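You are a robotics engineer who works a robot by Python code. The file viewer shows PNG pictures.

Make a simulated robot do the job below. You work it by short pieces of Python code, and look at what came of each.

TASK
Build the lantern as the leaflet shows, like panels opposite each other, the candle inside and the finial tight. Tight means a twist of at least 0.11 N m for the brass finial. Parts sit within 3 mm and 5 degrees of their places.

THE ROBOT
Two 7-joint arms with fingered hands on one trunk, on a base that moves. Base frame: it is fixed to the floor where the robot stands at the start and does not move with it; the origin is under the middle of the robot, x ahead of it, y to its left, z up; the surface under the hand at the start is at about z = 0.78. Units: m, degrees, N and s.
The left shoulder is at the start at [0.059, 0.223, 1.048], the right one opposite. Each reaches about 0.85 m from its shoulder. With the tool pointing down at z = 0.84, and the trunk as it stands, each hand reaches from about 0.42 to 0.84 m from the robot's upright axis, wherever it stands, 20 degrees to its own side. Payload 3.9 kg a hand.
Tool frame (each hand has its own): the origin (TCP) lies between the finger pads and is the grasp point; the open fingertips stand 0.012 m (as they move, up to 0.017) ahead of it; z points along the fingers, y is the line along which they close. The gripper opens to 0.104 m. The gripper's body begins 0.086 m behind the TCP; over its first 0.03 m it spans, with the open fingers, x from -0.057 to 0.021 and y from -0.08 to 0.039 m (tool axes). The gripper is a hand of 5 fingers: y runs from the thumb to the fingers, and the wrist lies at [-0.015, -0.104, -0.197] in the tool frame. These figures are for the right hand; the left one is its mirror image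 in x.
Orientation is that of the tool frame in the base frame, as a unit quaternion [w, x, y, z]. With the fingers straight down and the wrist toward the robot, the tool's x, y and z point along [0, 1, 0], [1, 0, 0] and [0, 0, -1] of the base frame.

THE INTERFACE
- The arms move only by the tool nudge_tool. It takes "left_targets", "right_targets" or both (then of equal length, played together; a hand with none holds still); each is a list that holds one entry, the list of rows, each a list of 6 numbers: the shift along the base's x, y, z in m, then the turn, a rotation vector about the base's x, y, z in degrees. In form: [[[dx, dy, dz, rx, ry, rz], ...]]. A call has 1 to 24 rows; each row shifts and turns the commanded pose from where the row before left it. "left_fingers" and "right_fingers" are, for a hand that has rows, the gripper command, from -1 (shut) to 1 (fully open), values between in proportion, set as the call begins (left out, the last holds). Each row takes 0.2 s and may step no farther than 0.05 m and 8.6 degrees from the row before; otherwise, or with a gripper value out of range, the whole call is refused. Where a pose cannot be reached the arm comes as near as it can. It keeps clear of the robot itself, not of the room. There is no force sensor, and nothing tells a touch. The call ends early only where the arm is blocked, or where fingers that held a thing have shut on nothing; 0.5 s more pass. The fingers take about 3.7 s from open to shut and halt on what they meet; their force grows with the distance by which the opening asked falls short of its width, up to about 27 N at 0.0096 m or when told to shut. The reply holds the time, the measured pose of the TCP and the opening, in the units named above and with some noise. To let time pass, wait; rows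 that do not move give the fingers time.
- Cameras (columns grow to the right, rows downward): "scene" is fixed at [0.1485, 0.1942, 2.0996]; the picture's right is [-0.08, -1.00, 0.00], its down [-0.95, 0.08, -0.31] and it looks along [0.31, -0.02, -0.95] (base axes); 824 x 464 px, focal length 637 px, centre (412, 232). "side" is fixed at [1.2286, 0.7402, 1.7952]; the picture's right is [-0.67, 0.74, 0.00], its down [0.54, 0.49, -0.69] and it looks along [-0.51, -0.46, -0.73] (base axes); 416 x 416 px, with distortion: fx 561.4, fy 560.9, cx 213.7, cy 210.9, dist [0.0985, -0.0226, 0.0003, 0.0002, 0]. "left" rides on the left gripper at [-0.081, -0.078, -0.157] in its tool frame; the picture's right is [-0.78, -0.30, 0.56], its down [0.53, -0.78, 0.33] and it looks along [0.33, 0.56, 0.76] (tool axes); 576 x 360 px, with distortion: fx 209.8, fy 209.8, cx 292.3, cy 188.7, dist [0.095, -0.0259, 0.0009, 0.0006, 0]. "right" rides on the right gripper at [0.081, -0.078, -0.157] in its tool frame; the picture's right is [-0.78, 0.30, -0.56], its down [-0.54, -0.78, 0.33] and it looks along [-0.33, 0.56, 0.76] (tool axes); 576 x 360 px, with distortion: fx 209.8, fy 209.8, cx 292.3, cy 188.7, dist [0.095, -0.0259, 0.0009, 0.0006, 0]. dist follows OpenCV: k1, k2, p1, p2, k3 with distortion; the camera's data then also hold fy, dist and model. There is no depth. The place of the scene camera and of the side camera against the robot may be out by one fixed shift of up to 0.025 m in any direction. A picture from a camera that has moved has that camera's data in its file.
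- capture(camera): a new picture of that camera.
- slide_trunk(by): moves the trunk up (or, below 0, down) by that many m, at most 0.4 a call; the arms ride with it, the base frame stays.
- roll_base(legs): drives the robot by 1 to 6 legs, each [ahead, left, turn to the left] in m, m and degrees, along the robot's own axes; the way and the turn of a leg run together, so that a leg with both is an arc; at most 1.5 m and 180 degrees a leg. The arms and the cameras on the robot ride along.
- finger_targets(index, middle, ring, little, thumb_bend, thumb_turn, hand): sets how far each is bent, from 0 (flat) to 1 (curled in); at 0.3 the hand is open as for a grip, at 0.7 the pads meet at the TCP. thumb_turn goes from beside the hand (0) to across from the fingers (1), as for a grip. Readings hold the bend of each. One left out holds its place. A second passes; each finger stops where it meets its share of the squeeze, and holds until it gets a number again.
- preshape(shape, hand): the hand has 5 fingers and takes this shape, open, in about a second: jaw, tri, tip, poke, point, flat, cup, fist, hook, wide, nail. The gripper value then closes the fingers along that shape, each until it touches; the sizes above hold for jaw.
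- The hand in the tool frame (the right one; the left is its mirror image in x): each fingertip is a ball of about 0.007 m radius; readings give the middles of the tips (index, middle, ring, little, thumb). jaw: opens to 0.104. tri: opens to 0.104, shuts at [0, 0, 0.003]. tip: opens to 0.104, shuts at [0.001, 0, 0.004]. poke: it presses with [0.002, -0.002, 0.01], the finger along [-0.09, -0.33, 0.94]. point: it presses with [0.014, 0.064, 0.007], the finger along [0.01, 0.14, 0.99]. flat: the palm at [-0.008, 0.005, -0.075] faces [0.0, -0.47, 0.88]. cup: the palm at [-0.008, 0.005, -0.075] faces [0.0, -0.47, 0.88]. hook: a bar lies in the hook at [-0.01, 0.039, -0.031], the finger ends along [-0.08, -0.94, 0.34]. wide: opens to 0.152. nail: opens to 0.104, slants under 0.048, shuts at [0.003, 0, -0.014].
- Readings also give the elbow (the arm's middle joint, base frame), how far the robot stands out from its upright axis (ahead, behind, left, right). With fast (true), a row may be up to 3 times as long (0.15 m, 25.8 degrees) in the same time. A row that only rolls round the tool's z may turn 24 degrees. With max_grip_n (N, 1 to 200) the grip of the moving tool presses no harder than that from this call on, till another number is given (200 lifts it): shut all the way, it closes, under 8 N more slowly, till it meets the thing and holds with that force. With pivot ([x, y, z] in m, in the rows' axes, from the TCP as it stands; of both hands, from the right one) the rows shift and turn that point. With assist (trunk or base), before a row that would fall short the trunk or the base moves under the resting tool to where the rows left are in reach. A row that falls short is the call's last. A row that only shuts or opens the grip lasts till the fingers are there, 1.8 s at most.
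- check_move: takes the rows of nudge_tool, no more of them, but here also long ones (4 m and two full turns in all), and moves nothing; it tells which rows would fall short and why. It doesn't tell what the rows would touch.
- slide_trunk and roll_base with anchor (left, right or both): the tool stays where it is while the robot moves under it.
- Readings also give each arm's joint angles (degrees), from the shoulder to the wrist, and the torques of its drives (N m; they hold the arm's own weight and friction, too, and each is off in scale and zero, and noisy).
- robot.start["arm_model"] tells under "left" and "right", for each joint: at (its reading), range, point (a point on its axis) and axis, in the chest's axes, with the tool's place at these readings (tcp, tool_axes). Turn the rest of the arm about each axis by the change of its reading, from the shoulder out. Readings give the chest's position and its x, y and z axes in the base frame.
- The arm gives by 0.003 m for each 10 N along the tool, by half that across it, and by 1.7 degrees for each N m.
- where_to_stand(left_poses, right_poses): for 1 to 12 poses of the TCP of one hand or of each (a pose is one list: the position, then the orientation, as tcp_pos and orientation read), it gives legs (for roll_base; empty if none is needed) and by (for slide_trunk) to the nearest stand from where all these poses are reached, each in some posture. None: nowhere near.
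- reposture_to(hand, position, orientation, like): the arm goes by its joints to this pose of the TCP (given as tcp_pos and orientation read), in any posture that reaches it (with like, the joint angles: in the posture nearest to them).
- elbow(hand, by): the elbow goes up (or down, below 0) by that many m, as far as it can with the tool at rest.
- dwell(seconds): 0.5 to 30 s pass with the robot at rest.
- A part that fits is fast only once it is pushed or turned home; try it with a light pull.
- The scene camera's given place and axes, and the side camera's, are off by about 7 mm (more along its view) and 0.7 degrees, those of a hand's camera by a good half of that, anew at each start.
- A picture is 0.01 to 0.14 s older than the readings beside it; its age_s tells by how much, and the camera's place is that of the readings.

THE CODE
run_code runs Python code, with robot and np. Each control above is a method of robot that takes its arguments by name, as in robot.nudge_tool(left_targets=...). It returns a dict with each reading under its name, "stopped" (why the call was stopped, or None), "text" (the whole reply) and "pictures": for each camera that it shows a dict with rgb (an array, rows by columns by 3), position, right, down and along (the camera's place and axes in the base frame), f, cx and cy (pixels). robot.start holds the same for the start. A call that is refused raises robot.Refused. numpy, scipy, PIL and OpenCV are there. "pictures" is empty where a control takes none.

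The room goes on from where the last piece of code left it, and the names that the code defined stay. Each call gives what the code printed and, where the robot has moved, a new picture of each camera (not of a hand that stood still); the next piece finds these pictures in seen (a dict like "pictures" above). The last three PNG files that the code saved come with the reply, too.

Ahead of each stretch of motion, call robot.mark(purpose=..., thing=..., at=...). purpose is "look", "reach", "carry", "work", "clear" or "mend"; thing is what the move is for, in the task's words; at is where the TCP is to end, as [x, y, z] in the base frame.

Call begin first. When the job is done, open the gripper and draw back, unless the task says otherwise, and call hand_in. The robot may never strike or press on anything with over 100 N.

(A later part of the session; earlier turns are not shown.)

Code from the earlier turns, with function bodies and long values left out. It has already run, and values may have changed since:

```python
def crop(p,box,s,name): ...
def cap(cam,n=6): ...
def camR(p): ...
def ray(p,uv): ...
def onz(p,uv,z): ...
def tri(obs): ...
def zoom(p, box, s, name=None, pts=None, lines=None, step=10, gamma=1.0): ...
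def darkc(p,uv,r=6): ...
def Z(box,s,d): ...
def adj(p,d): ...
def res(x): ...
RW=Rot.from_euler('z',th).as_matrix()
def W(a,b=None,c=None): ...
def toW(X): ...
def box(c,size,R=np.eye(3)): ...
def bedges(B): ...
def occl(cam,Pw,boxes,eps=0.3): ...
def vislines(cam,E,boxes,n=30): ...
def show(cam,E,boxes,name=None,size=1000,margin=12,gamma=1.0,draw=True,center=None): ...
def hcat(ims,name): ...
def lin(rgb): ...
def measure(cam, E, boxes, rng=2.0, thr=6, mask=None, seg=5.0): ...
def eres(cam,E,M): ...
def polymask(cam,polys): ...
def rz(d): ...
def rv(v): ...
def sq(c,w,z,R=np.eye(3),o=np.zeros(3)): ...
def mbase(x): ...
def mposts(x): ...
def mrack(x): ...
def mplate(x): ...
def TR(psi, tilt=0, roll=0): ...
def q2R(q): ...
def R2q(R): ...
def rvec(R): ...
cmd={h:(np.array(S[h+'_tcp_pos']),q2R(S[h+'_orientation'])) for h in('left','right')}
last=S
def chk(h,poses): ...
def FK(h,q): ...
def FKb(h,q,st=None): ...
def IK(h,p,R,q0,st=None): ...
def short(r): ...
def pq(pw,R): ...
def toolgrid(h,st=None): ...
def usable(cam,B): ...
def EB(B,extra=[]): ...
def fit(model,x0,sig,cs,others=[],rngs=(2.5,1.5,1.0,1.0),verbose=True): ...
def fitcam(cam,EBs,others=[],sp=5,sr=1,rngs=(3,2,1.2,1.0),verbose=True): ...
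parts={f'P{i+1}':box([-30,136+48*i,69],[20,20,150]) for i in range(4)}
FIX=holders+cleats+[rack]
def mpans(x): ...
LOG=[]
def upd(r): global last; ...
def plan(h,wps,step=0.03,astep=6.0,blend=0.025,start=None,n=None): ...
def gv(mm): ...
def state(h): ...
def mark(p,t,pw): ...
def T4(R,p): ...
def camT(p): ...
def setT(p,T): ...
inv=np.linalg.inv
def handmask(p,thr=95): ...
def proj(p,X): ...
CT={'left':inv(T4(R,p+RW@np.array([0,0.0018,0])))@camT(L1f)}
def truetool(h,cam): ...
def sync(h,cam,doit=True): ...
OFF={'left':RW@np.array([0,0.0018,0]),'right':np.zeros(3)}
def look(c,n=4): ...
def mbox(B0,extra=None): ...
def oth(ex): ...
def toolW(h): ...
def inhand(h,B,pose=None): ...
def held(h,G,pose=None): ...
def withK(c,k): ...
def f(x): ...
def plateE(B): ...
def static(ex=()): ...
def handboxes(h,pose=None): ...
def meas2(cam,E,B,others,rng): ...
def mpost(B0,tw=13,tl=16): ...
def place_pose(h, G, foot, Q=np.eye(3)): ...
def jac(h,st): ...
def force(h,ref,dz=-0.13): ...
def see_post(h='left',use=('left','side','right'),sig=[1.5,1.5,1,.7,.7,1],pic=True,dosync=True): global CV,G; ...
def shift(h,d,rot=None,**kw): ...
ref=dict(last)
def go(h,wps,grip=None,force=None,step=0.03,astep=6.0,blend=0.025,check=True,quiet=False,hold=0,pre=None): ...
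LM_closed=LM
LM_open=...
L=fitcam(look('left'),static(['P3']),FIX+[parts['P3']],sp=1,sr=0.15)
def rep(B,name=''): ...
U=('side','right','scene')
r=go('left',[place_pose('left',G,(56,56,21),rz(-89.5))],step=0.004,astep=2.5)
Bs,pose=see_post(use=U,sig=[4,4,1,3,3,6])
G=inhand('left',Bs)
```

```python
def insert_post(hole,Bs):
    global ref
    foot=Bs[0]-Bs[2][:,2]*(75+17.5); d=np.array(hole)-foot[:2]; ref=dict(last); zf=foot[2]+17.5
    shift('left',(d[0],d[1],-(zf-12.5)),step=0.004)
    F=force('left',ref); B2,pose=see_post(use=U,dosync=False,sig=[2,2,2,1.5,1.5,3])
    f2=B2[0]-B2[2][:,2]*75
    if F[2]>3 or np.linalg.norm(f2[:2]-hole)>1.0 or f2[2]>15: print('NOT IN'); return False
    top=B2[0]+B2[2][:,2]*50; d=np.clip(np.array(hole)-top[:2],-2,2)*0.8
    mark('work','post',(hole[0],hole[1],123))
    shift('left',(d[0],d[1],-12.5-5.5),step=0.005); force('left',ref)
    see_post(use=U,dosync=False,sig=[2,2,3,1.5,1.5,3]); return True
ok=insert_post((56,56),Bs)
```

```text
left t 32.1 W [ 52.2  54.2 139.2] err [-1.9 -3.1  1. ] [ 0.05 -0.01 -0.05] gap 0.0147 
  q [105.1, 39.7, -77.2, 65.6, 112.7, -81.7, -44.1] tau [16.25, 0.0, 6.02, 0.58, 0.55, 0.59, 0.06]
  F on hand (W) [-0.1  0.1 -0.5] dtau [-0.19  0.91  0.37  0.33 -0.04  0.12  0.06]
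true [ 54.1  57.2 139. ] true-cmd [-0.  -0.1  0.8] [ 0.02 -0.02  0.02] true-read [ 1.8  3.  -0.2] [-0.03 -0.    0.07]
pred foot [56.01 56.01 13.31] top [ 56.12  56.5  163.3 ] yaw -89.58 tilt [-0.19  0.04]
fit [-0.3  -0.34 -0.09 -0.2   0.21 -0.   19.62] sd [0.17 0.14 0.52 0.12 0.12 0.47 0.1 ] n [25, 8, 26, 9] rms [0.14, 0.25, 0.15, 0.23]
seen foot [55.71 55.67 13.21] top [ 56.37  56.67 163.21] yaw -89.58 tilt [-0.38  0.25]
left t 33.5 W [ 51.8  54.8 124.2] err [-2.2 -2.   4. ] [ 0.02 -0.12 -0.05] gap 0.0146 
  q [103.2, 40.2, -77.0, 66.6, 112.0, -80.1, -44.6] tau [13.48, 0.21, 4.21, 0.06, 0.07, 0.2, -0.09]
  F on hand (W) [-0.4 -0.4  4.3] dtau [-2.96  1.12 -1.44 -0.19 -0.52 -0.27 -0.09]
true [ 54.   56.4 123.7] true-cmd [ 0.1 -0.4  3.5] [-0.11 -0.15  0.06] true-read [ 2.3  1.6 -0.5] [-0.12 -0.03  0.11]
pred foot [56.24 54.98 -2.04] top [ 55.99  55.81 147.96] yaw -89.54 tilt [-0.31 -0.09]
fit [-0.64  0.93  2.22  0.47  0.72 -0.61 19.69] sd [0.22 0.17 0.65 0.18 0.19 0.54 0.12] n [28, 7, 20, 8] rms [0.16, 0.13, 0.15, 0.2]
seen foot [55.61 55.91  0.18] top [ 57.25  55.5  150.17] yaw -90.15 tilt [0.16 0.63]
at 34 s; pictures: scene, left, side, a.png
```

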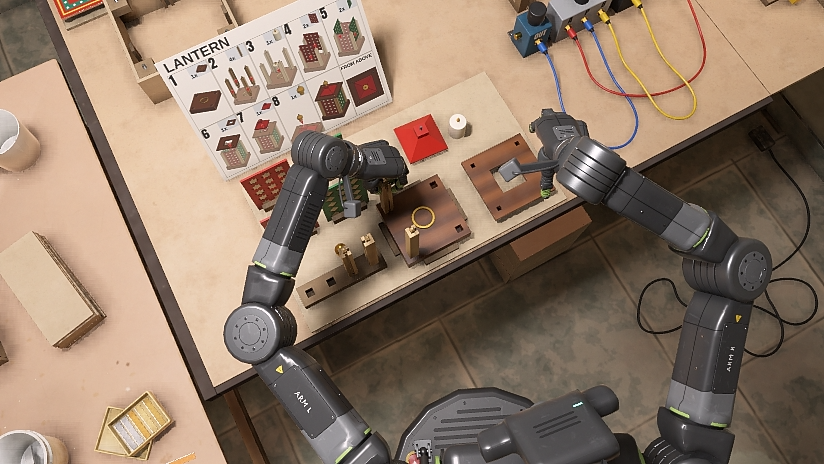

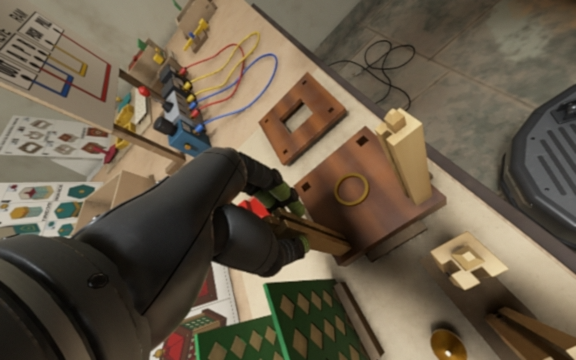

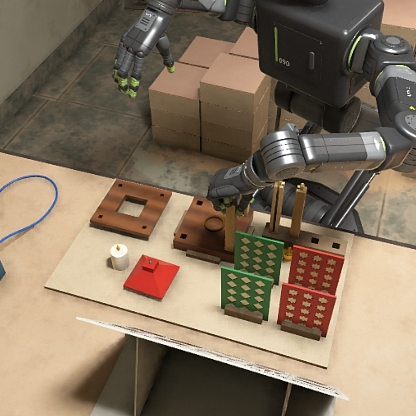

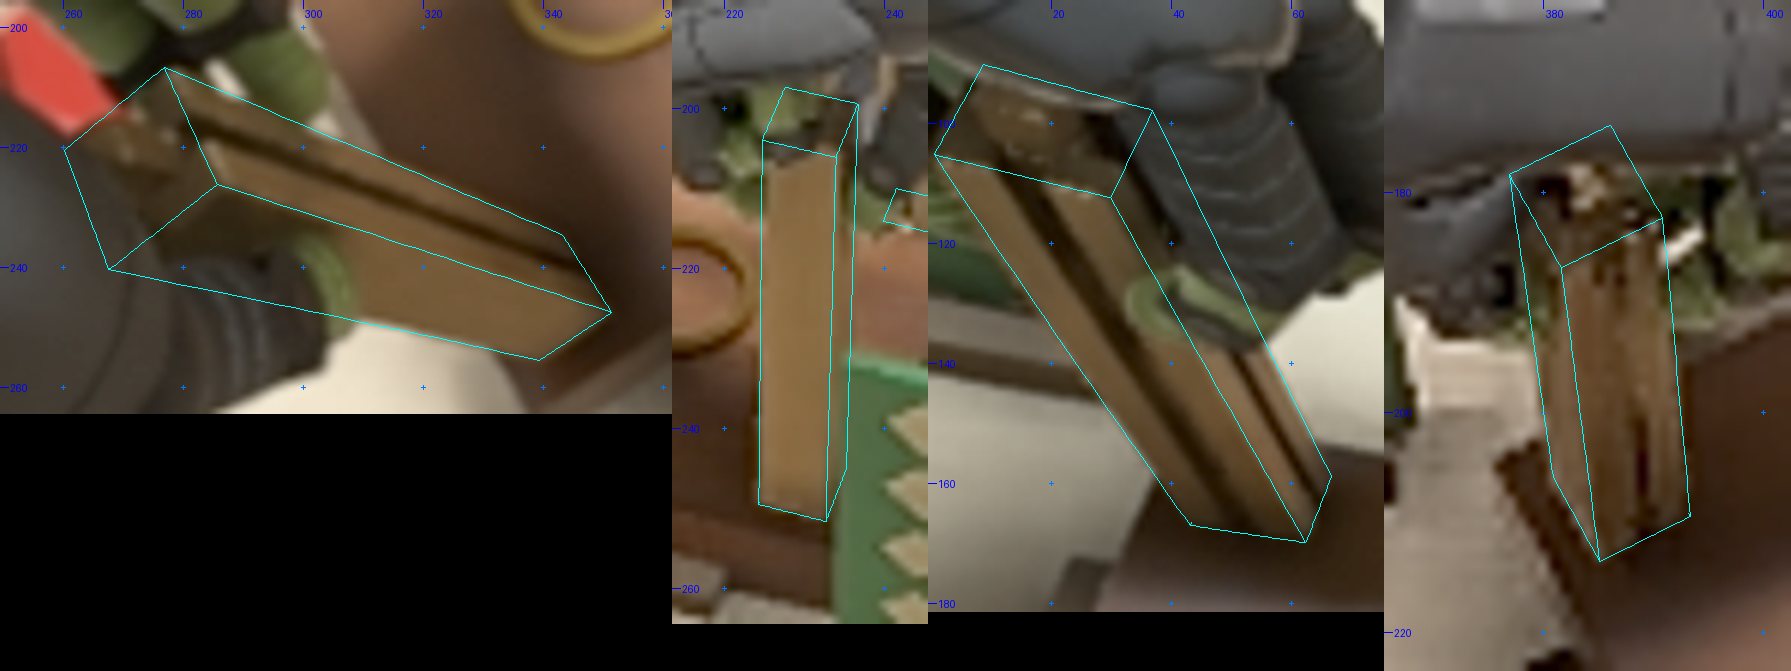

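```python
parts['FL']=box([56,56,75],[20,20,150])
e=np.array([0.0006,-0.0014,0]); CT['left']=T4(np.eye(3),e)@CT['left']; cmd['left']=(cmd['left'][0]-cmd['left'][1]@e,cmd['left'][1]); OFF['left']=RW@np.array([0.0012,0.0010,-0.0004])
def release(h,thing,up=3.5,gap=48):
    p=toW(cmd[h][0]); mark('clear',thing,p+[0,0,80]); go(h,[],pre=[(0,0,up/2),(0,0,up/2)],grip=gv(gap),quiet=True)
release('left','post')
p=toW(cmd['left'][0]);R0=cmd['left'][1]
mark('reach','post',(-30,184,118))
go('left',[((p[0],p[1],205),R0),((-30,184,200),TR(0)),((-30,183.8,119),TR(0))],blend=0.02,astep=7)
LM=LM_open
L=fitcam(look('left'),static(),FIX,sp=1,sr=0.15); sync('left',L)
def survey(keys,cs,sig=[1,1,2,1,1,2]):
    out={}
    for k in keys:
        m=mbox(parts[k]); x=fit(m,np.zeros(6),sig,cs,oth([k]),rngs=(2,1.2,1),verbose=False); out[k]=m(x)[1][0]; rep(out[k],k)
    return out
def fixed(hs=('left','right')):
    HB=sum([handboxes(h) for h in hs],[]); o=[]
    for c in('side','scene'): q=look(c); q['occ']=HB; o.append(q)
    return o
Sd,Sc=fixed(); q=look('right'); q['occ']=handboxes('left'); Rt=fitcam(q,static(),FIX,sp=3,sr=0.5)
p,R=toolgrid('right'); print(inv(T4(R,p))@camT(Rt)); 
_=survey(['NL','FL','P1'],[L,Sd,Sc,Rt])
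```

```text
left t 39.5 W [-32.1 183.4 121. ] err [-2.1 -0.4  2. ] [ 0.29  0.19 -0.27] gap 0.049 
  q [119.0, 64.7, -93.5, 124.2, 67.8, -92.2, 81.1] tau [9.73, -2.19, 5.56, -1.11, -0.77, 0.2, 0.03]
cam [ 1.06  0.66  0.2  -0.11 -0.02  0.03] sd [0.06 0.06 0.07 0.02 0.02 0.02] 408 med 0.178
true [-29.8 184.3 120.6] true-cmd [0.2 0.5 1.6] [ 0.18  0.21 -0.23] true-read [ 2.3  0.9 -0.4] [-0.11  0.03  0.03]
cam [ 4.74  0.65  0.57 -0.07  0.52  0.21] sd [0.46 0.47 0.25 0.05 0.06 0.03] 213 med 0.153
[[-0.7721 -0.5356 -0.3421  0.082 ]
 [ 0.2921 -0.7771  0.5574 -0.0778]
 [-0.5644  0.3304  0.7565 -0.1576]
 [ 0.      0.      0.      1.    ]]
NL foot [-56.07  55.87   0.16] top [-56.07  56.07 150.16] yaw 0.81 tilt [-0.07 -0.  ]
FL foot [56.57 55.8   0.05] top [ 55.77  56.08 150.05] yaw 0.97 tilt [-0.11 -0.31]
P1 foot [-29.88 136.22  -5.45] top [-30.25 136.01 144.55] yaw 0.35 tilt [ 0.08 -0.14]
at 39 s; pictures: scene, left, side
```

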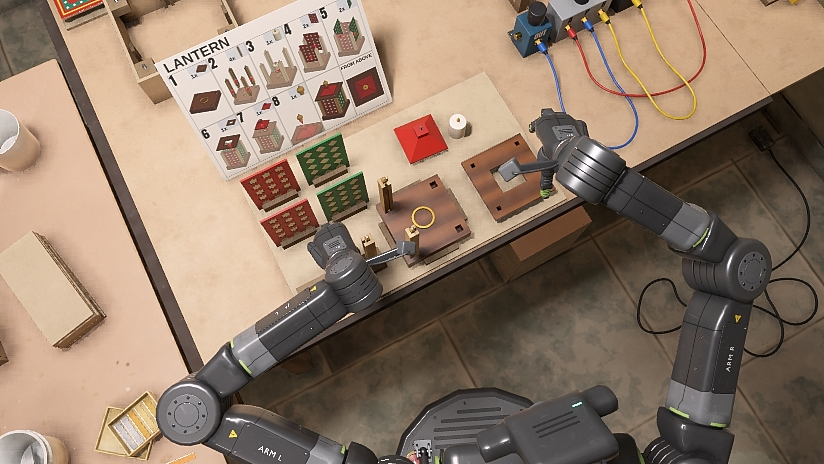

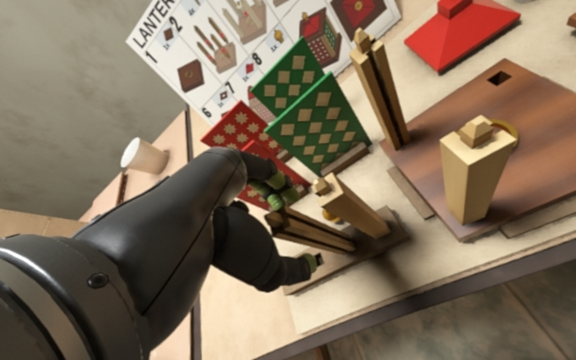

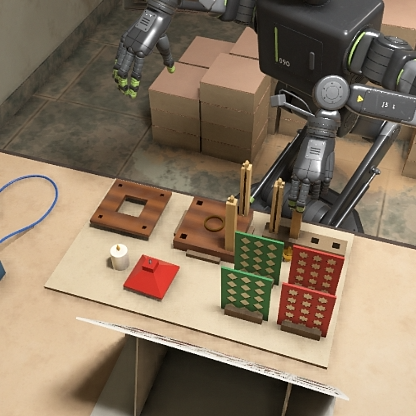

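```python
OFF['right']=OFF['left'].copy(); p,R=toolgrid('right'); CT['right']=inv(T4(R,p+OFF['right']))@camT(Rt)
r=go('left',[],pre=[(-0.2,-0.3,0)],grip=-1,force=11,hold=5); print(r['left_fingertips'])
LM=LM_closed
L=fitcam(look('left'),static(['P2']),FIX+[parts['P2']],sp=1,sr=0.15); sync('left',L)
B=parts.pop('P2'); G=inhand('left',(B[0]+[0,0,0.3],B[1],B[2]))
assert 0.011<last['left_finger_gap']<0.0205
mark('carry','post',(56,-56,126))
p=toW(cmd['left'][0]);R0=cmd['left'][1]
end=place_pose('left',G,(56,-56,23),rz(-90))
r=go('left',[(p+[0,0,32],R0),(p+[0,0,72],R0),((18,168,198),TR(-20)),((0,60,198),TR(-60)),((10,0,198),TR(-78)),(end[0]+[0,0,36],end[1]),end],step=0.025)
print(r['left_fingertips'])
Bs,pose=see_post(use=U,sig=[4,4,1,3,3,6]); G=inhand('left',Bs)
Bs,pose=see_post(use=U,sig=[4,4,1,3,3,6]); G=inhand('left',Bs)
```

```text
left t 42.4 W [-31.8 183.5 120. ] err [-1.9 -0.5 -0.6] [ 0.08 -0.18 -0.03] gap 0.015 
  q [118.9, 64.6, -93.5, 124.3, 67.7, -92.2, 81.3] tau [10.21, -2.18, 5.69, -1.29, -0.67, 0.11, 0.01]
[[-0.0079, 0.0133, 0.0046], [0.0093, 0.013, 0.0035], [0.0245, -0.0052, -0.0639], [0.0357, -0.0077, -0.0701], [0.0002, -0.0171, 0.0031]]
cam [ 1.01 -0.23  0.36 -0.14  0.12 -0.01] sd [0.06 0.06 0.07 0.02 0.02 0.02] 369 med 0.148
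true [-30.2 183.7 119.6] true-cmd [-0.3 -0.4 -1. ] [-0.   -0.02 -0.04] true-read [ 1.6  0.1 -0.4] [-0.08  0.16 -0.01]
left t 47.7 W [ 54.3 -57.  148.8] err [-1.4 -1.2  0.5] [-0.04 -0.21  0.16] gap 0.0135 
  q [106.4, 24.4, -78.1, 55.3, 107.2, -74.6, -34.9] tau [18.64, -0.08, 5.55, 0.65, 0.48, 0.6, 0.04]
[[-0.0083, 0.0128, 0.0045], [0.0093, 0.013, 0.0035], [0.0248, -0.0046, -0.065], [0.0365, -0.006, -0.07], [0.0002, -0.0171, 0.0031]]
true [ 55.7 -57.7 148.8] true-cmd [ 0.  -2.   0.4] [ 0.12 -0.04 -0.03] true-read [ 1.4 -0.8 -0. ] [ 0.16  0.17 -0.19]
pred foot [ 56.1  -57.7   23.45] top [ 56.01 -58.02 173.45] yaw -90.03 tilt [ 0.12 -0.04]
fit [-0.08  1.34 -0.06 -0.64  0.28  2.58 19.36] sd [0.2  0.15 0.45 0.1  0.13 0.5  0.1 ] n [34, 19, 14, 5] rms [0.12, 0.41, 0.13, 0.16]
seen foot [ 56.02 -56.36  23.39] top [ 56.62 -54.99 173.39] yaw -87.45 tilt [-0.53  0.23]
true [ 55.7 -57.7 148.8] true-cmd [-0.  0.  0.] [ 0. -0.  0.] true-read [ 1.4 -0.8 -0. ] [ 0.16  0.17 -0.19]
pred foot [ 56.02 -56.35  23.41] top [ 56.62 -54.99 173.4 ] yaw -87.45 tilt [-0.52  0.23]
fit [ 0.05 -0.03 -0.23 -0.01 -0.03  0.06 19.35] sd [0.2  0.15 0.45 0.1  0.14 0.51 0.1 ] n [33, 19, 14, 5] rms [0.12, 0.41, 0.14, 0.16]
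seen foot [ 56.08 -56.38  23.18] top [ 56.58 -54.99 173.17] yaw -87.39 tilt [-0.53  0.19]
at 48 s; pictures: scene, left, side, a.png
```

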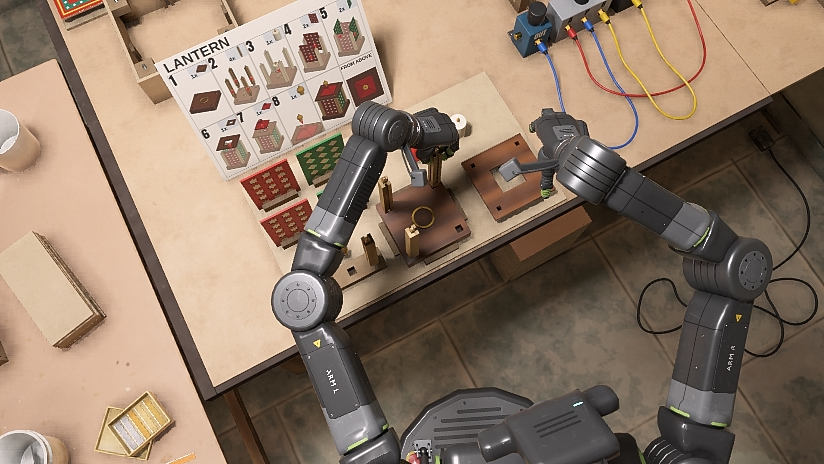

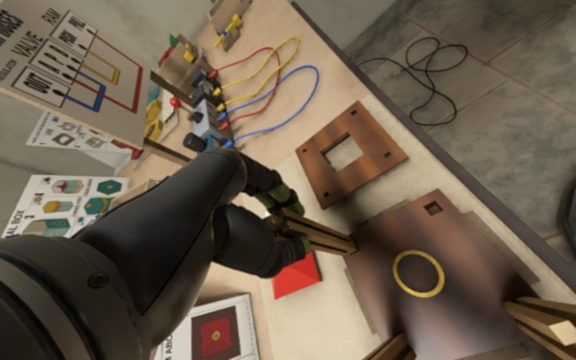

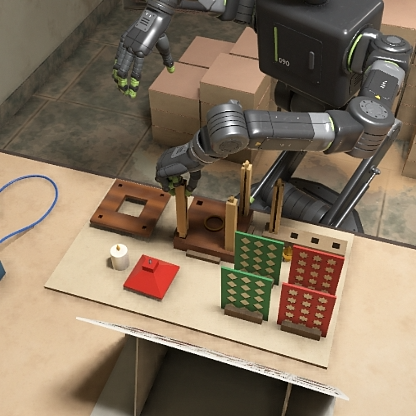

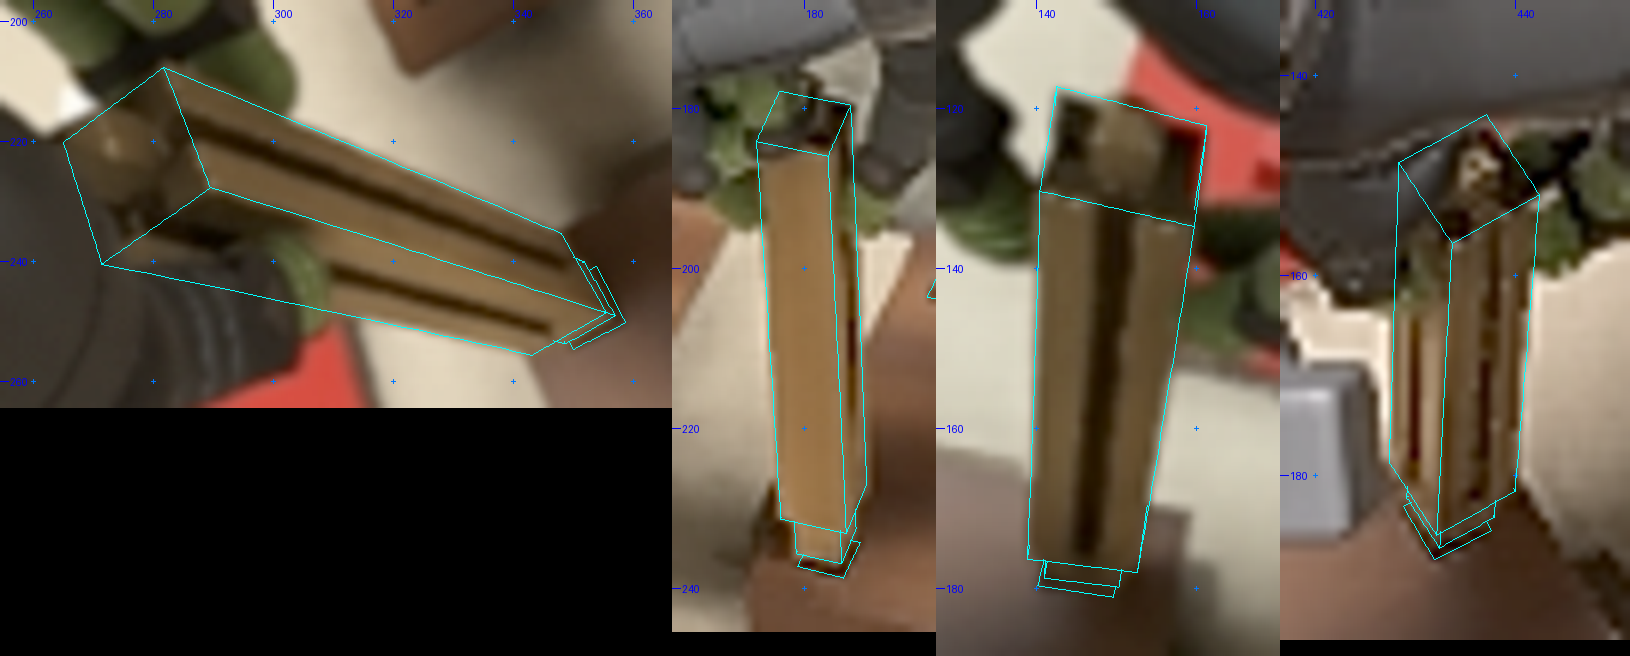

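```python
shift('left',(0,0.4,-2.5),rot=(0,0,-2.2),astep=1.5)
Bs,pose=see_post(use=U,sig=[3,3,1,2,2,4]); G=inhand('left',Bs)
tip=Bs[0]-Bs[2][:,2]*92.5; print(tip)
if np.abs(tip[:2]-[56,-56]).max()<0.9: ok=insert_post((56,-56),Bs)
```

```text
left t 48.7 W [ 55.  -57.4 144.4] err [-0.7 -0.  -1.9] [-0.19  0.2  -0.06] gap 0.0142 
  q [105.9, 23.8, -77.5, 53.8, 107.9, -75.9, -38.1] tau [18.38, -0.47, 5.58, 0.48, 0.57, 0.52, -0.01]
true [ 55.7 -57.  145.7] true-cmd [ 0.   0.3 -0.6] [ 0.02  0.13 -0.17] true-read [0.7 0.4 1.3] [ 0.22 -0.07 -0.12]
pred foot [ 55.88 -55.64  20.13] top [ 56.78 -54.33 170.12] yaw -89.76 tilt [-0.5   0.34]
fit [-0.06  0.26 -0.47  0.08  0.18 -1.02 19.4 ] sd [0.23 0.17 0.48 0.13 0.16 0.55 0.11] n [34, 17, 15, 8] rms [0.13, 0.35, 0.13, 0.28]
seen foot [ 55.82 -55.38  19.66] top [ 57.21 -54.31 169.64] yaw -90.78 tilt [-0.41  0.53]
[ 55.6583 -55.5078   2.1565]
left t 49.6 W [ 55.3 -57.  139.8] err [-0.8  0.6  1.2] [-0.22  0.07  0.12] gap 0.0142 
  q [105.2, 23.9, -77.4, 54.0, 107.7, -75.4, -38.3] tau [18.21, -0.17, 5.39, 0.87, 0.47, 0.66, -0.03]
  F on hand (W) [-0.3  0.4  0.6] dtau [-0.17  0.3  -0.19  0.39 -0.1   0.14 -0.02]
true [ 56.4 -57.2 139.3] true-cmd [0.3 0.3 0.8] [-0.    0.02  0.05] true-read [ 1.1 -0.3 -0.5] [ 0.21 -0.06 -0.07]
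pred foot [ 56.47 -55.59  13.26] top [ 57.9  -54.51 163.25] yaw -90.73 tilt [-0.41  0.55]
fit [-0.85 -0.21  1.3  -0.36  0.34  0.15 19.47] sd [0.27 0.19 0.65 0.16 0.19 0.54 0.12] n [29, 18, 14, 6] rms [0.12, 0.34, 0.18, 0.25]
seen foot [ 55.62 -55.8   14.55] top [ 57.94 -53.76 164.52] yaw -90.58 tilt [-0.78  0.89]
left t 51.1 W [ 54.3 -59.1 125.5] err [-0.5 -0.   4.9] [-0.38 -0.12  0.  ] gap 0.0148 
  q [104.5, 24.5, -79.6, 55.4, 108.7, -72.8, -38.4] tau [14.4, 0.19, 3.5, 0.93, 0.1, 0.18, 0.03]
  F on hand (W) [0.1 0.3 6.3] dtau [-3.98  0.66 -2.08  0.45 -0.47 -0.34  0.04]
true [ 54.8 -59.1 124.8] true-cmd [-0.  -0.   4.3] [-0.2  -0.18  0.04] true-read [ 0.5  0.  -0.7] [ 0.18 -0.06  0.04]
pred foot [ 55.3  -57.85  -1.25] top [ 56.22 -56.25 148.74] yaw -90.74 tilt [-0.61  0.35]
fit [ 0.04  1.66  2.07  0.61 -0.23  1.34 19.49] sd [0.3  0.24 0.67 0.18 0.2  0.55 0.12] n [29, 17, 11, 4] rms [0.09, 0.41, 0.1, 0.32]
seen foot [ 55.35 -56.19   0.82] top [ 55.66 -56.17 150.82] yaw -89.41 tilt [-0.01  0.12]
at 51 s; pictures: scene, left, side, a.png
```

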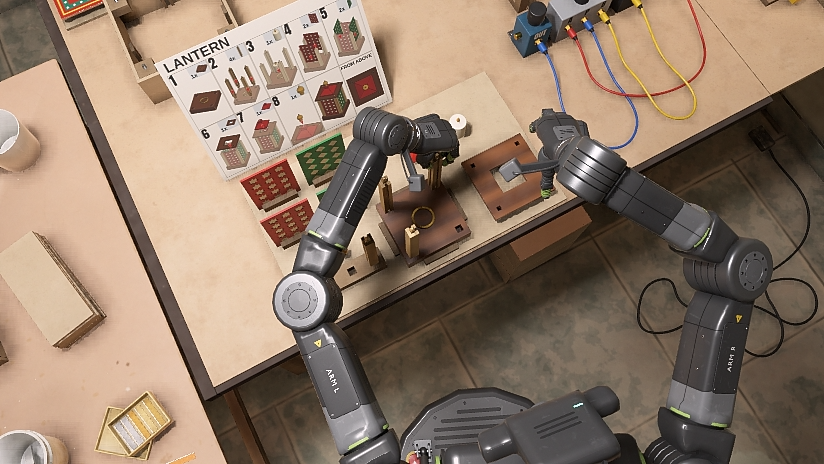

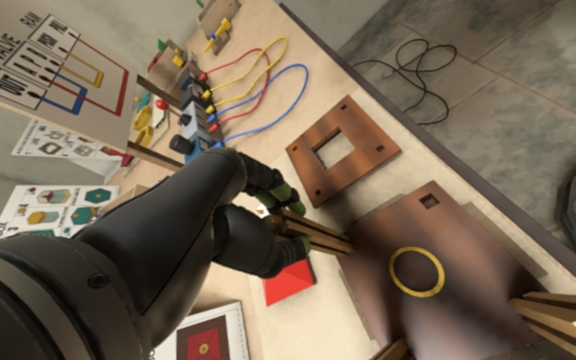

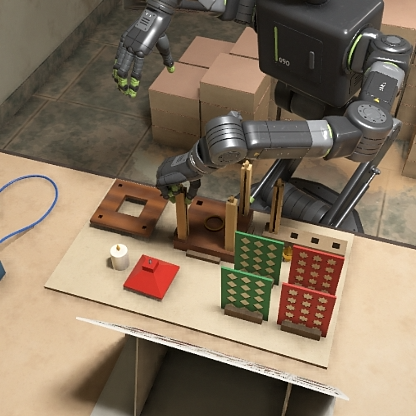

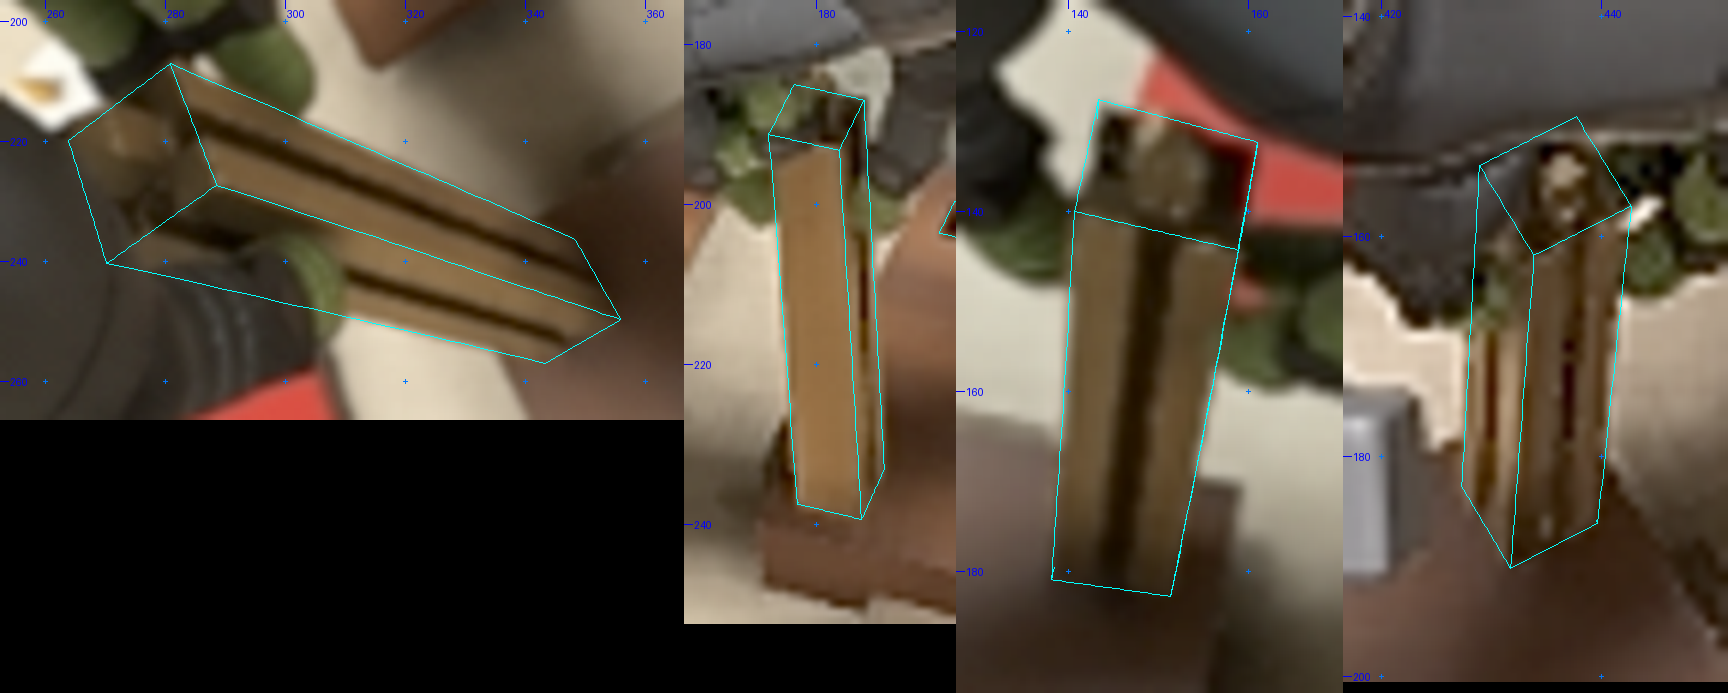

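```python
parts['FR']=box([56,-56,75],[20,20,150])
release('left','post',4.3)
p=toW(cmd['left'][0]);R0=cmd['left'][1]
mark('reach','post',(-30,136,119))
go('left',[((p[0],p[1]+2,205),R0),((-30,136,202),TR(-90)),((-30.2,135.5,119),TR(-90))],blend=0.02,astep=7)
LM=LM_open
L=fitcam(look('left'),static(),FIX,sp=1.5,sr=0.15); sync('left',L)
Sd,Sc=fixed(); q=look('right'); q['occ']=handboxes('left'); Rt=fitcam(q,static(),FIX,sp=1,sr=0.2)
_=survey(['NL','FL','FR','P1'],[L,Sd,Sc,Rt])
```

```text
left t 55.5 W [-30.6 134.9 118.5] err [-0.4 -0.6 -0.5] [-0.16 -0.2   0.14] gap 0.0478 
  q [101.0, 63.7, -75.8, 100.3, 110.7, -71.9, -29.0] tau [11.61, 0.27, 6.51, -0.22, 0.39, 0.72, -0.03]
cam [-0.25  0.05  0.43 -0.13  0.04  0.  ] sd [0.17 0.15 0.18 0.03 0.04 0.02] 223 med 0.133
true [-29.8 135.8 118.5] true-cmd [ 0.4  0.3 -0.5] [-0.26 -0.11  0.14] true-read [0.7 0.9 0. ] [-0.1   0.09  0.  ]
cam [ 1.19 -0.6  -0.76 -0.06 -0.01 -0.02] sd [0.38 0.37 0.21 0.04 0.05 0.03] 231 med 0.148
NL foot [-56.03  55.95   0.26] top [-56.06  56.47 150.26] yaw 0.91 tilt [-0.2  -0.01]
FL foot [56.74 56.31  0.78] top [ 55.54  55.93 150.77] yaw 1.15 tilt [ 0.14 -0.46]
FR foot [ 56.4  -56.15   0.5 ] top [ 55.71 -55.59 150.5 ] yaw -0.12 tilt [-0.21 -0.26]
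P1 foot [-30.19 135.87  -6.48] top [-29.39 135.46 143.52] yaw -0.75 tilt [0.16 0.3 ]
at 56 s; pictures: scene, left, side
```

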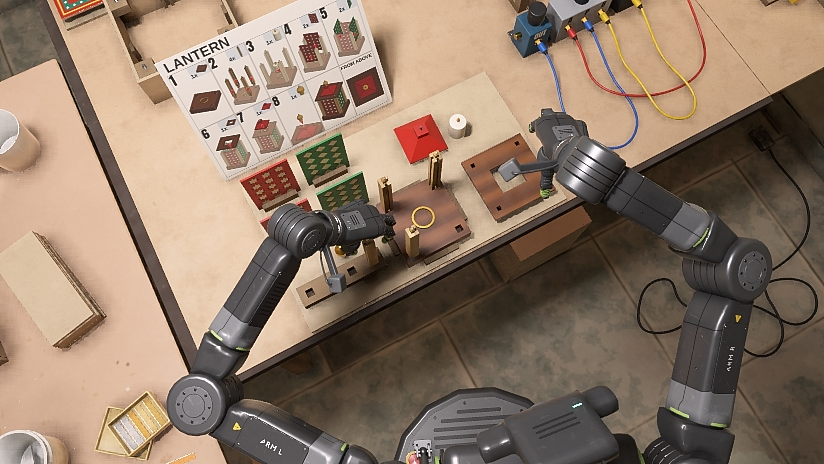

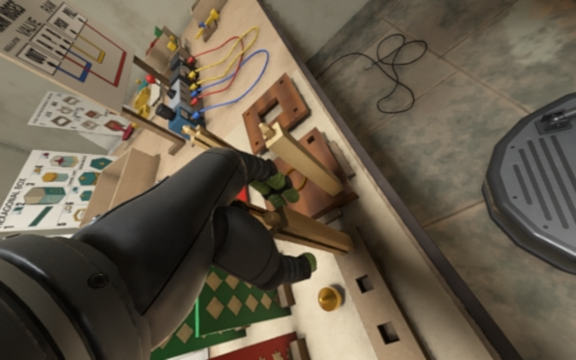

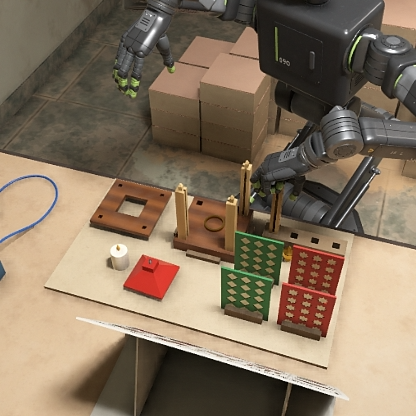

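```python
Lfin=L
r=go('left',[],pre=[(0,0,0)],grip=-1,force=11,hold=5); print(r['left_fingertips'])
LM=LM_closed
L=fitcam(look('left'),static(['P1']),FIX+[parts['P1']],sp=1,sr=0.15); sync('left',L)
B=parts.pop('P1'); G=inhand('left',(B[0]+[0,0,0.3],B[1],B[2]))
assert 0.011<last['left_finger_gap']<0.0205
mark('carry','post',(-56,-56,124))
p=toW(cmd['left'][0]);R0=cmd['left'][1]
end=place_pose('left',G,(-56,-56,23),rz(-1.5))
r=go('left',[(p+[0,0,32],R0),(p+[0,0,74],R0),((0,100,198),TR(-90)),((0,15,198),TR(-90)),(end[0]+[0,0,40],end[1]),end],step=0.025)
print(r['left_fingertips'])
Bs,pose=see_post(use=U,sig=[4,4,1,3,3,6]); G=inhand('left',Bs)
Bs,pose=see_post(use=U,sig=[4,4,1,3,3,6]); G=inhand('left',Bs)
```

```text
left t 58.5 W [-30.6 134.9 118.1] err [-0.7 -0.9 -0.4] [-0.01 -0.07  0.11] gap 0.0135 
  q [100.9, 63.7, -75.8, 100.4, 110.7, -71.8, -29.0] tau [11.75, -0.05, 6.46, -0.24, 0.42, 0.6, 0.03]
[[-0.0093, 0.0149, 0.0042], [0.0088, 0.0144, 0.004], [0.0247, -0.0047, -0.0659], [0.0376, -0.0063, -0.0695], [-0.0006, -0.0156, 0.0028]]
cam [-0.11 -0.14  0.44 -0.05  0.08 -0.02] sd [0.16 0.18 0.17 0.03 0.04 0.03] 191 med 0.143
true [-29.8 135.7 118. ] true-cmd [ 0.  -0.  -0.5] [-0.02  0.02  0.08] true-read [ 0.8  0.9 -0.1] [-0.01  0.09 -0.02]
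left t 62.0 W [-59.  -56.6 148.2] err [-3.2 -0.3  1.5] [-0.05  0.16 -0.12] gap 0.0135 
  q [107.4, 34.3, -80.4, 87.8, 103.9, -67.6, -12.9] tau [15.21, 0.28, 6.75, -0.26, 0.17, 0.8, -0.01]
[[-0.0093, 0.0149, 0.0042], [0.0088, 0.0144, 0.004], [0.0247, -0.0041, -0.0663], [0.037, -0.0051, -0.0709], [-0.0006, -0.0156, 0.0028]]
true [-56.4 -56.4 147.5] true-cmd [-0.7 -0.2  0.8] [0.02 0.33 0.01] true-read [ 2.6  0.2 -0.6] [0.07 0.18 0.12]
pred foot [-57.38 -56.14  23.82] top [-56.5  -56.18 173.82] yaw -1.49 tilt [0.02 0.33]
fit [-0.35  2.02  0.02  0.25 -0.07  2.07 19.42] sd [0.25 0.25 0.69 0.25 0.23 0.7  0.15] n [26, 21, 5, 2] rms [0.17, 0.52, 0.11, 0.04]
seen foot [-57.73 -54.12  23.85] top [-57.04 -54.78 173.84] yaw 0.58 tilt [0.25 0.27]
true [-56.4 -56.4 147.5] true-cmd [-0.  0.  0.] [-0. -0. -0.] true-read [ 2.6  0.2 -0.6] [0.07 0.18 0.12]
pred foot [-57.74 -54.12  23.85] top [-57.04 -54.78 173.84] yaw 0.57 tilt [0.25 0.27]
fit [-0.03 -0.    0.01  0.02  0.07  0.22 19.42] sd [0.24 0.24 0.68 0.25 0.23 0.7  0.15] n [25, 21, 5, 2] rms [0.15, 0.51, 0.12, 0.04]
seen foot [-57.77 -54.12  23.85] top [-56.88 -54.82 173.85] yaw 0.79 tilt [0.27 0.34]
at 62 s; pictures: scene, left, side, a.png
```

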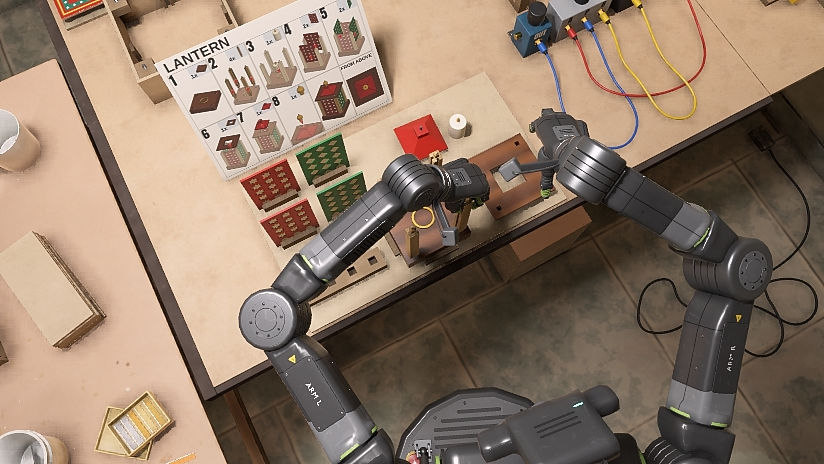

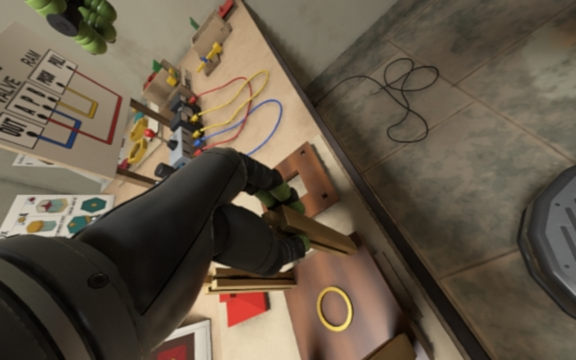

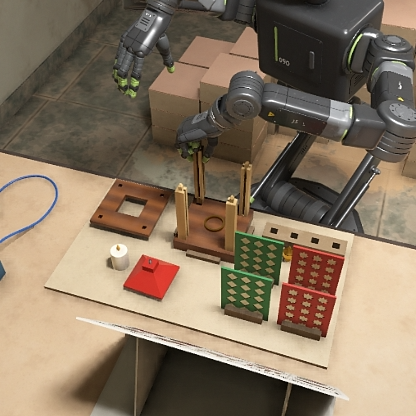

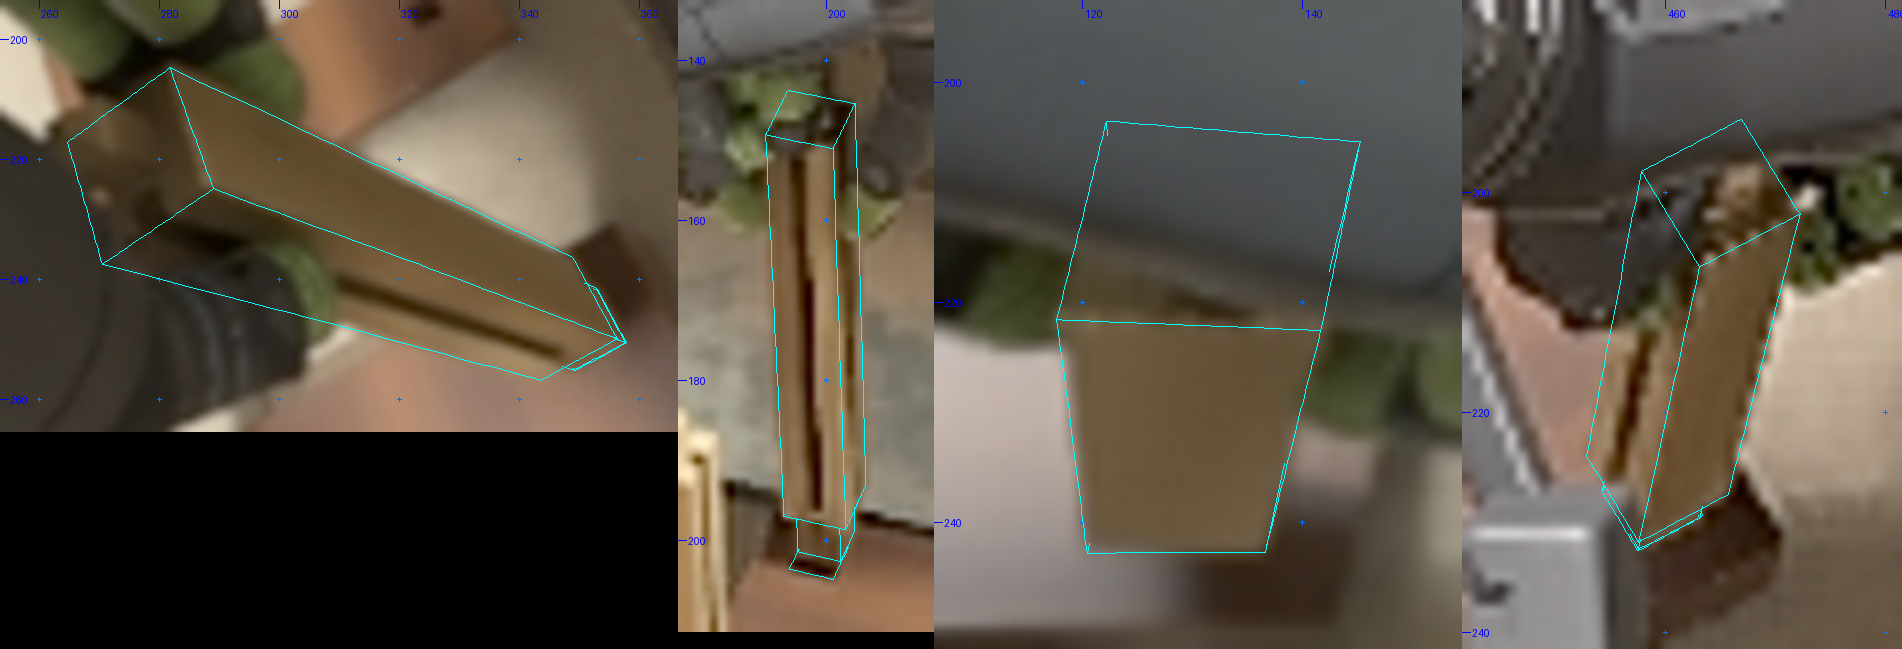

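```python
shift('left',(1.8,-1.6,-3))
Bs,pose=see_post(use=U,sig=[3,3,1,2,2,4]); G=inhand('left',Bs)
tip=Bs[0]-Bs[2][:,2]*92.5; print(tip)
m=mpost(Bs,13.6,17.5)
cs=[dict(c) for c in CV]
for c in cs[2:]: c['occ']=[b for b in c['occ'][3:]]
x=fit(m,[0,0,0,0,0,0,19.5],[3,3,1,1,1,2,.3],[cs[0],cs[2],cs[3]],oth([])); rep(m(x)[1][0])
```

```text
left t 62.6 W [-56.2 -59.2 144.2] err [-1.6 -1.2 -0.4] [-0.07 -0.18 -0.12] gap 0.0135 
  q [107.0, 34.1, -80.5, 87.2, 103.7, -67.4, -13.3] tau [15.51, -0.6, 6.67, -0.56, 0.22, 0.79, -0.02]
true [-54.2 -57.7 144.1] true-cmd [ 0.5  0.3 -0.5] [-0.03 -0.06  0.04] true-read [ 2.1  1.4 -0.1] [0.03 0.12 0.16]
pred foot [-55.36 -55.49  20.39] top [-54.61 -56.11 170.38] yaw 0.83 tilt [0.23 0.28]
fit [ 0.29 -0.22 -0.3  -0.08 -0.15 -0.07 19.45] sd [0.25 0.26 0.87 0.27 0.24 0.74 0.15] n [25, 21, 5, 2] rms [0.18, 0.42, 0.12, 0.13]
seen foot [-55.07 -55.71  20.08] top [-54.72 -56.12 170.08] yaw 0.75 tilt [0.16 0.13]
[-55.107  -55.6582   2.5835]
fit [-0.43  0.26  0.56  0.27  0.43 -0.28 19.39] sd [0.21 0.24 0.84 0.19 0.12 0.71 0.15] n [26, 11, 11] rms [0.16, 0.29, 0.46]
 foot [-55.49 -55.45  20.64] top [-54.04 -56.56 170.63] yaw 0.48 tilt [0.43 0.56]
at 63 s; pictures: scene, left, side, a.png
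```

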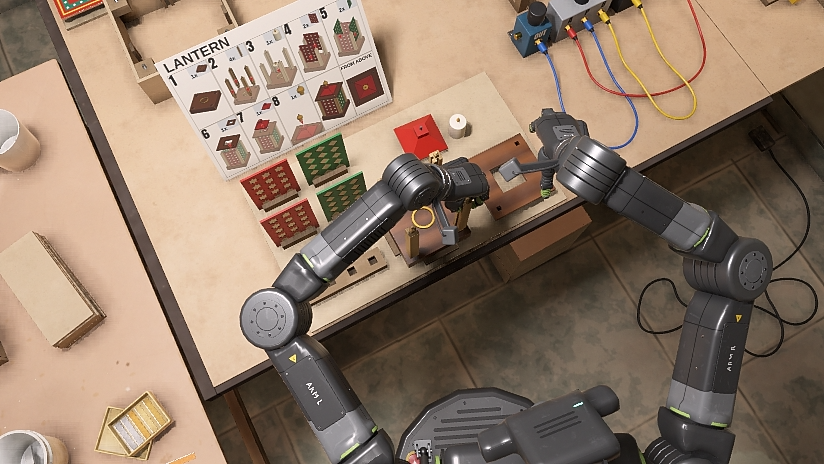

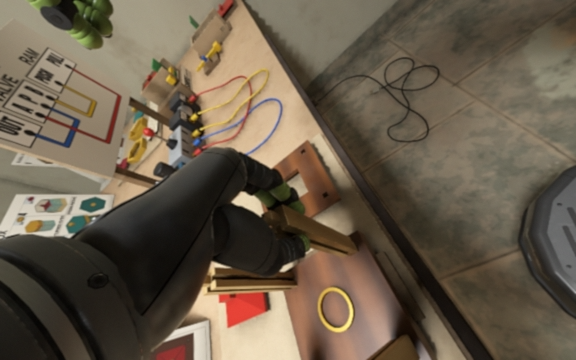

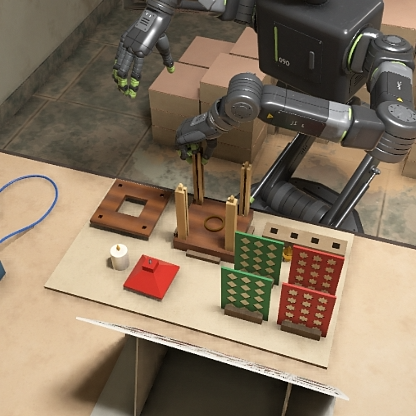

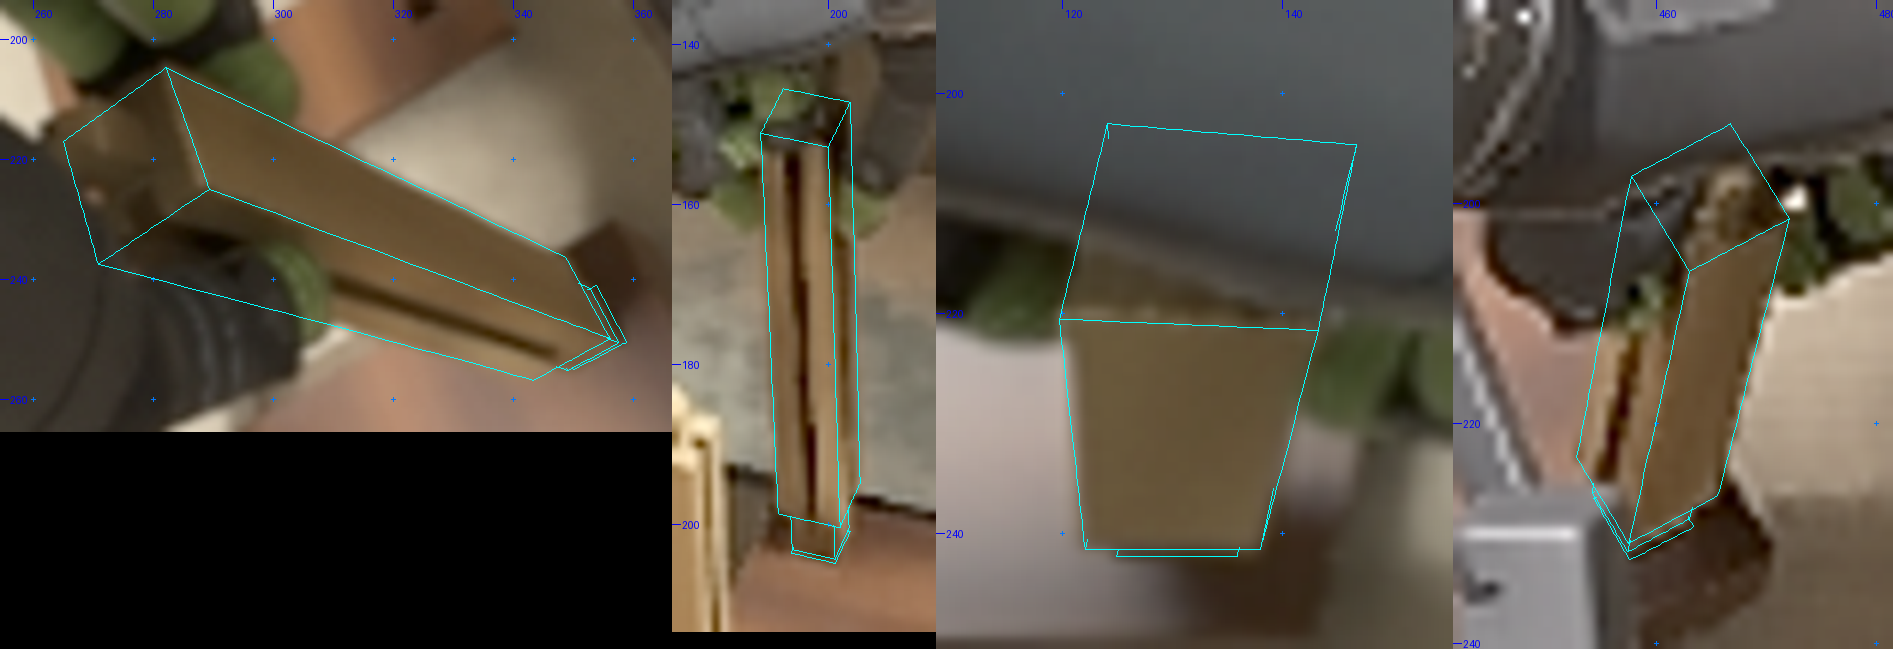

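```python
Bs=(Bs[0]+[-0.2,0,0],Bs[1],Bs[2])
ok=insert_post((-56,-56),Bs)
```

```text
left t 63.9 W [-55.9 -60.1 136.1] err [-1.1 -2.  -0.4] [-0.03 -0.12 -0.16] gap 0.0141 
  q [106.2, 34.2, -80.7, 87.7, 103.1, -66.8, -13.3] tau [15.84, -0.77, 6.71, -0.28, 0.22, 0.79, 0.04]
  F on hand (W) [ 0.2 -0.  -0.2] dtau [ 0.33 -0.17  0.04  0.28  0.    0.    0.06]
true [-54.3 -57.8 136.1] true-cmd [ 0.5  0.3 -0.4] [-0.02 -0.14 -0.02] true-read [1.6 2.3 0. ] [ 0.01 -0.02  0.13]
pred foot [-54.92 -55.8   12.12] top [-54.96 -56.15 162.12] yaw 0.73 tilt [ 0.13 -0.01]
fit [-1.26 -0.19  0.95 -0.4   0.73  0.28 19.53] sd [0.27 0.27 0.86 0.41 0.36 0.76 0.17] n [25, 18, 4, 3] rms [0.16, 0.38, 0.16, 0.45]
seen foot [-56.19 -56.    13.08] top [-54.31 -55.3  163.06] yaw 1.01 tilt [-0.26  0.72]
left t 65.0 W [-58.1 -58.1 123.5] err [-2.1  0.4  5. ] [-0.06 -0.23 -0.16] gap 0.0146 
  q [104.7, 34.7, -81.0, 88.9, 101.8, -65.3, -13.0] tau [12.66, 0.22, 4.77, 0.03, 0.08, 0.28, -0.06]
  F on hand (W) [ 0.1 -0.1  4.8] dtau [-2.85  0.82 -1.9   0.59 -0.14 -0.51 -0.04]
true [-56.6 -57.2 123.3] true-cmd [-0.6  1.3  4.8] [-0.17 -0.18 -0.24] true-read [ 1.5  0.9 -0.2] [-0.11  0.05 -0.08]
pred foot [-57.09 -55.57  -0.74] top [-57.23 -55.54 149.26] yaw 0.51 tilt [-0.01 -0.05]
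fit [ 0.79 -0.5   1.15 -0.36  0.06  0.04 19.63] sd [0.25 0.26 0.76 0.25 0.24 0.62 0.16] n [25, 17, 5, 3] rms [0.11, 0.4, 0.02, 0.03]
seen foot [-56.29 -56.07   0.4 ] top [-56.28 -55.1  150.4 ] yaw 0.56 tilt [-0.37  0.  ]
at 65 s; pictures: scene, left, side, a.png
```

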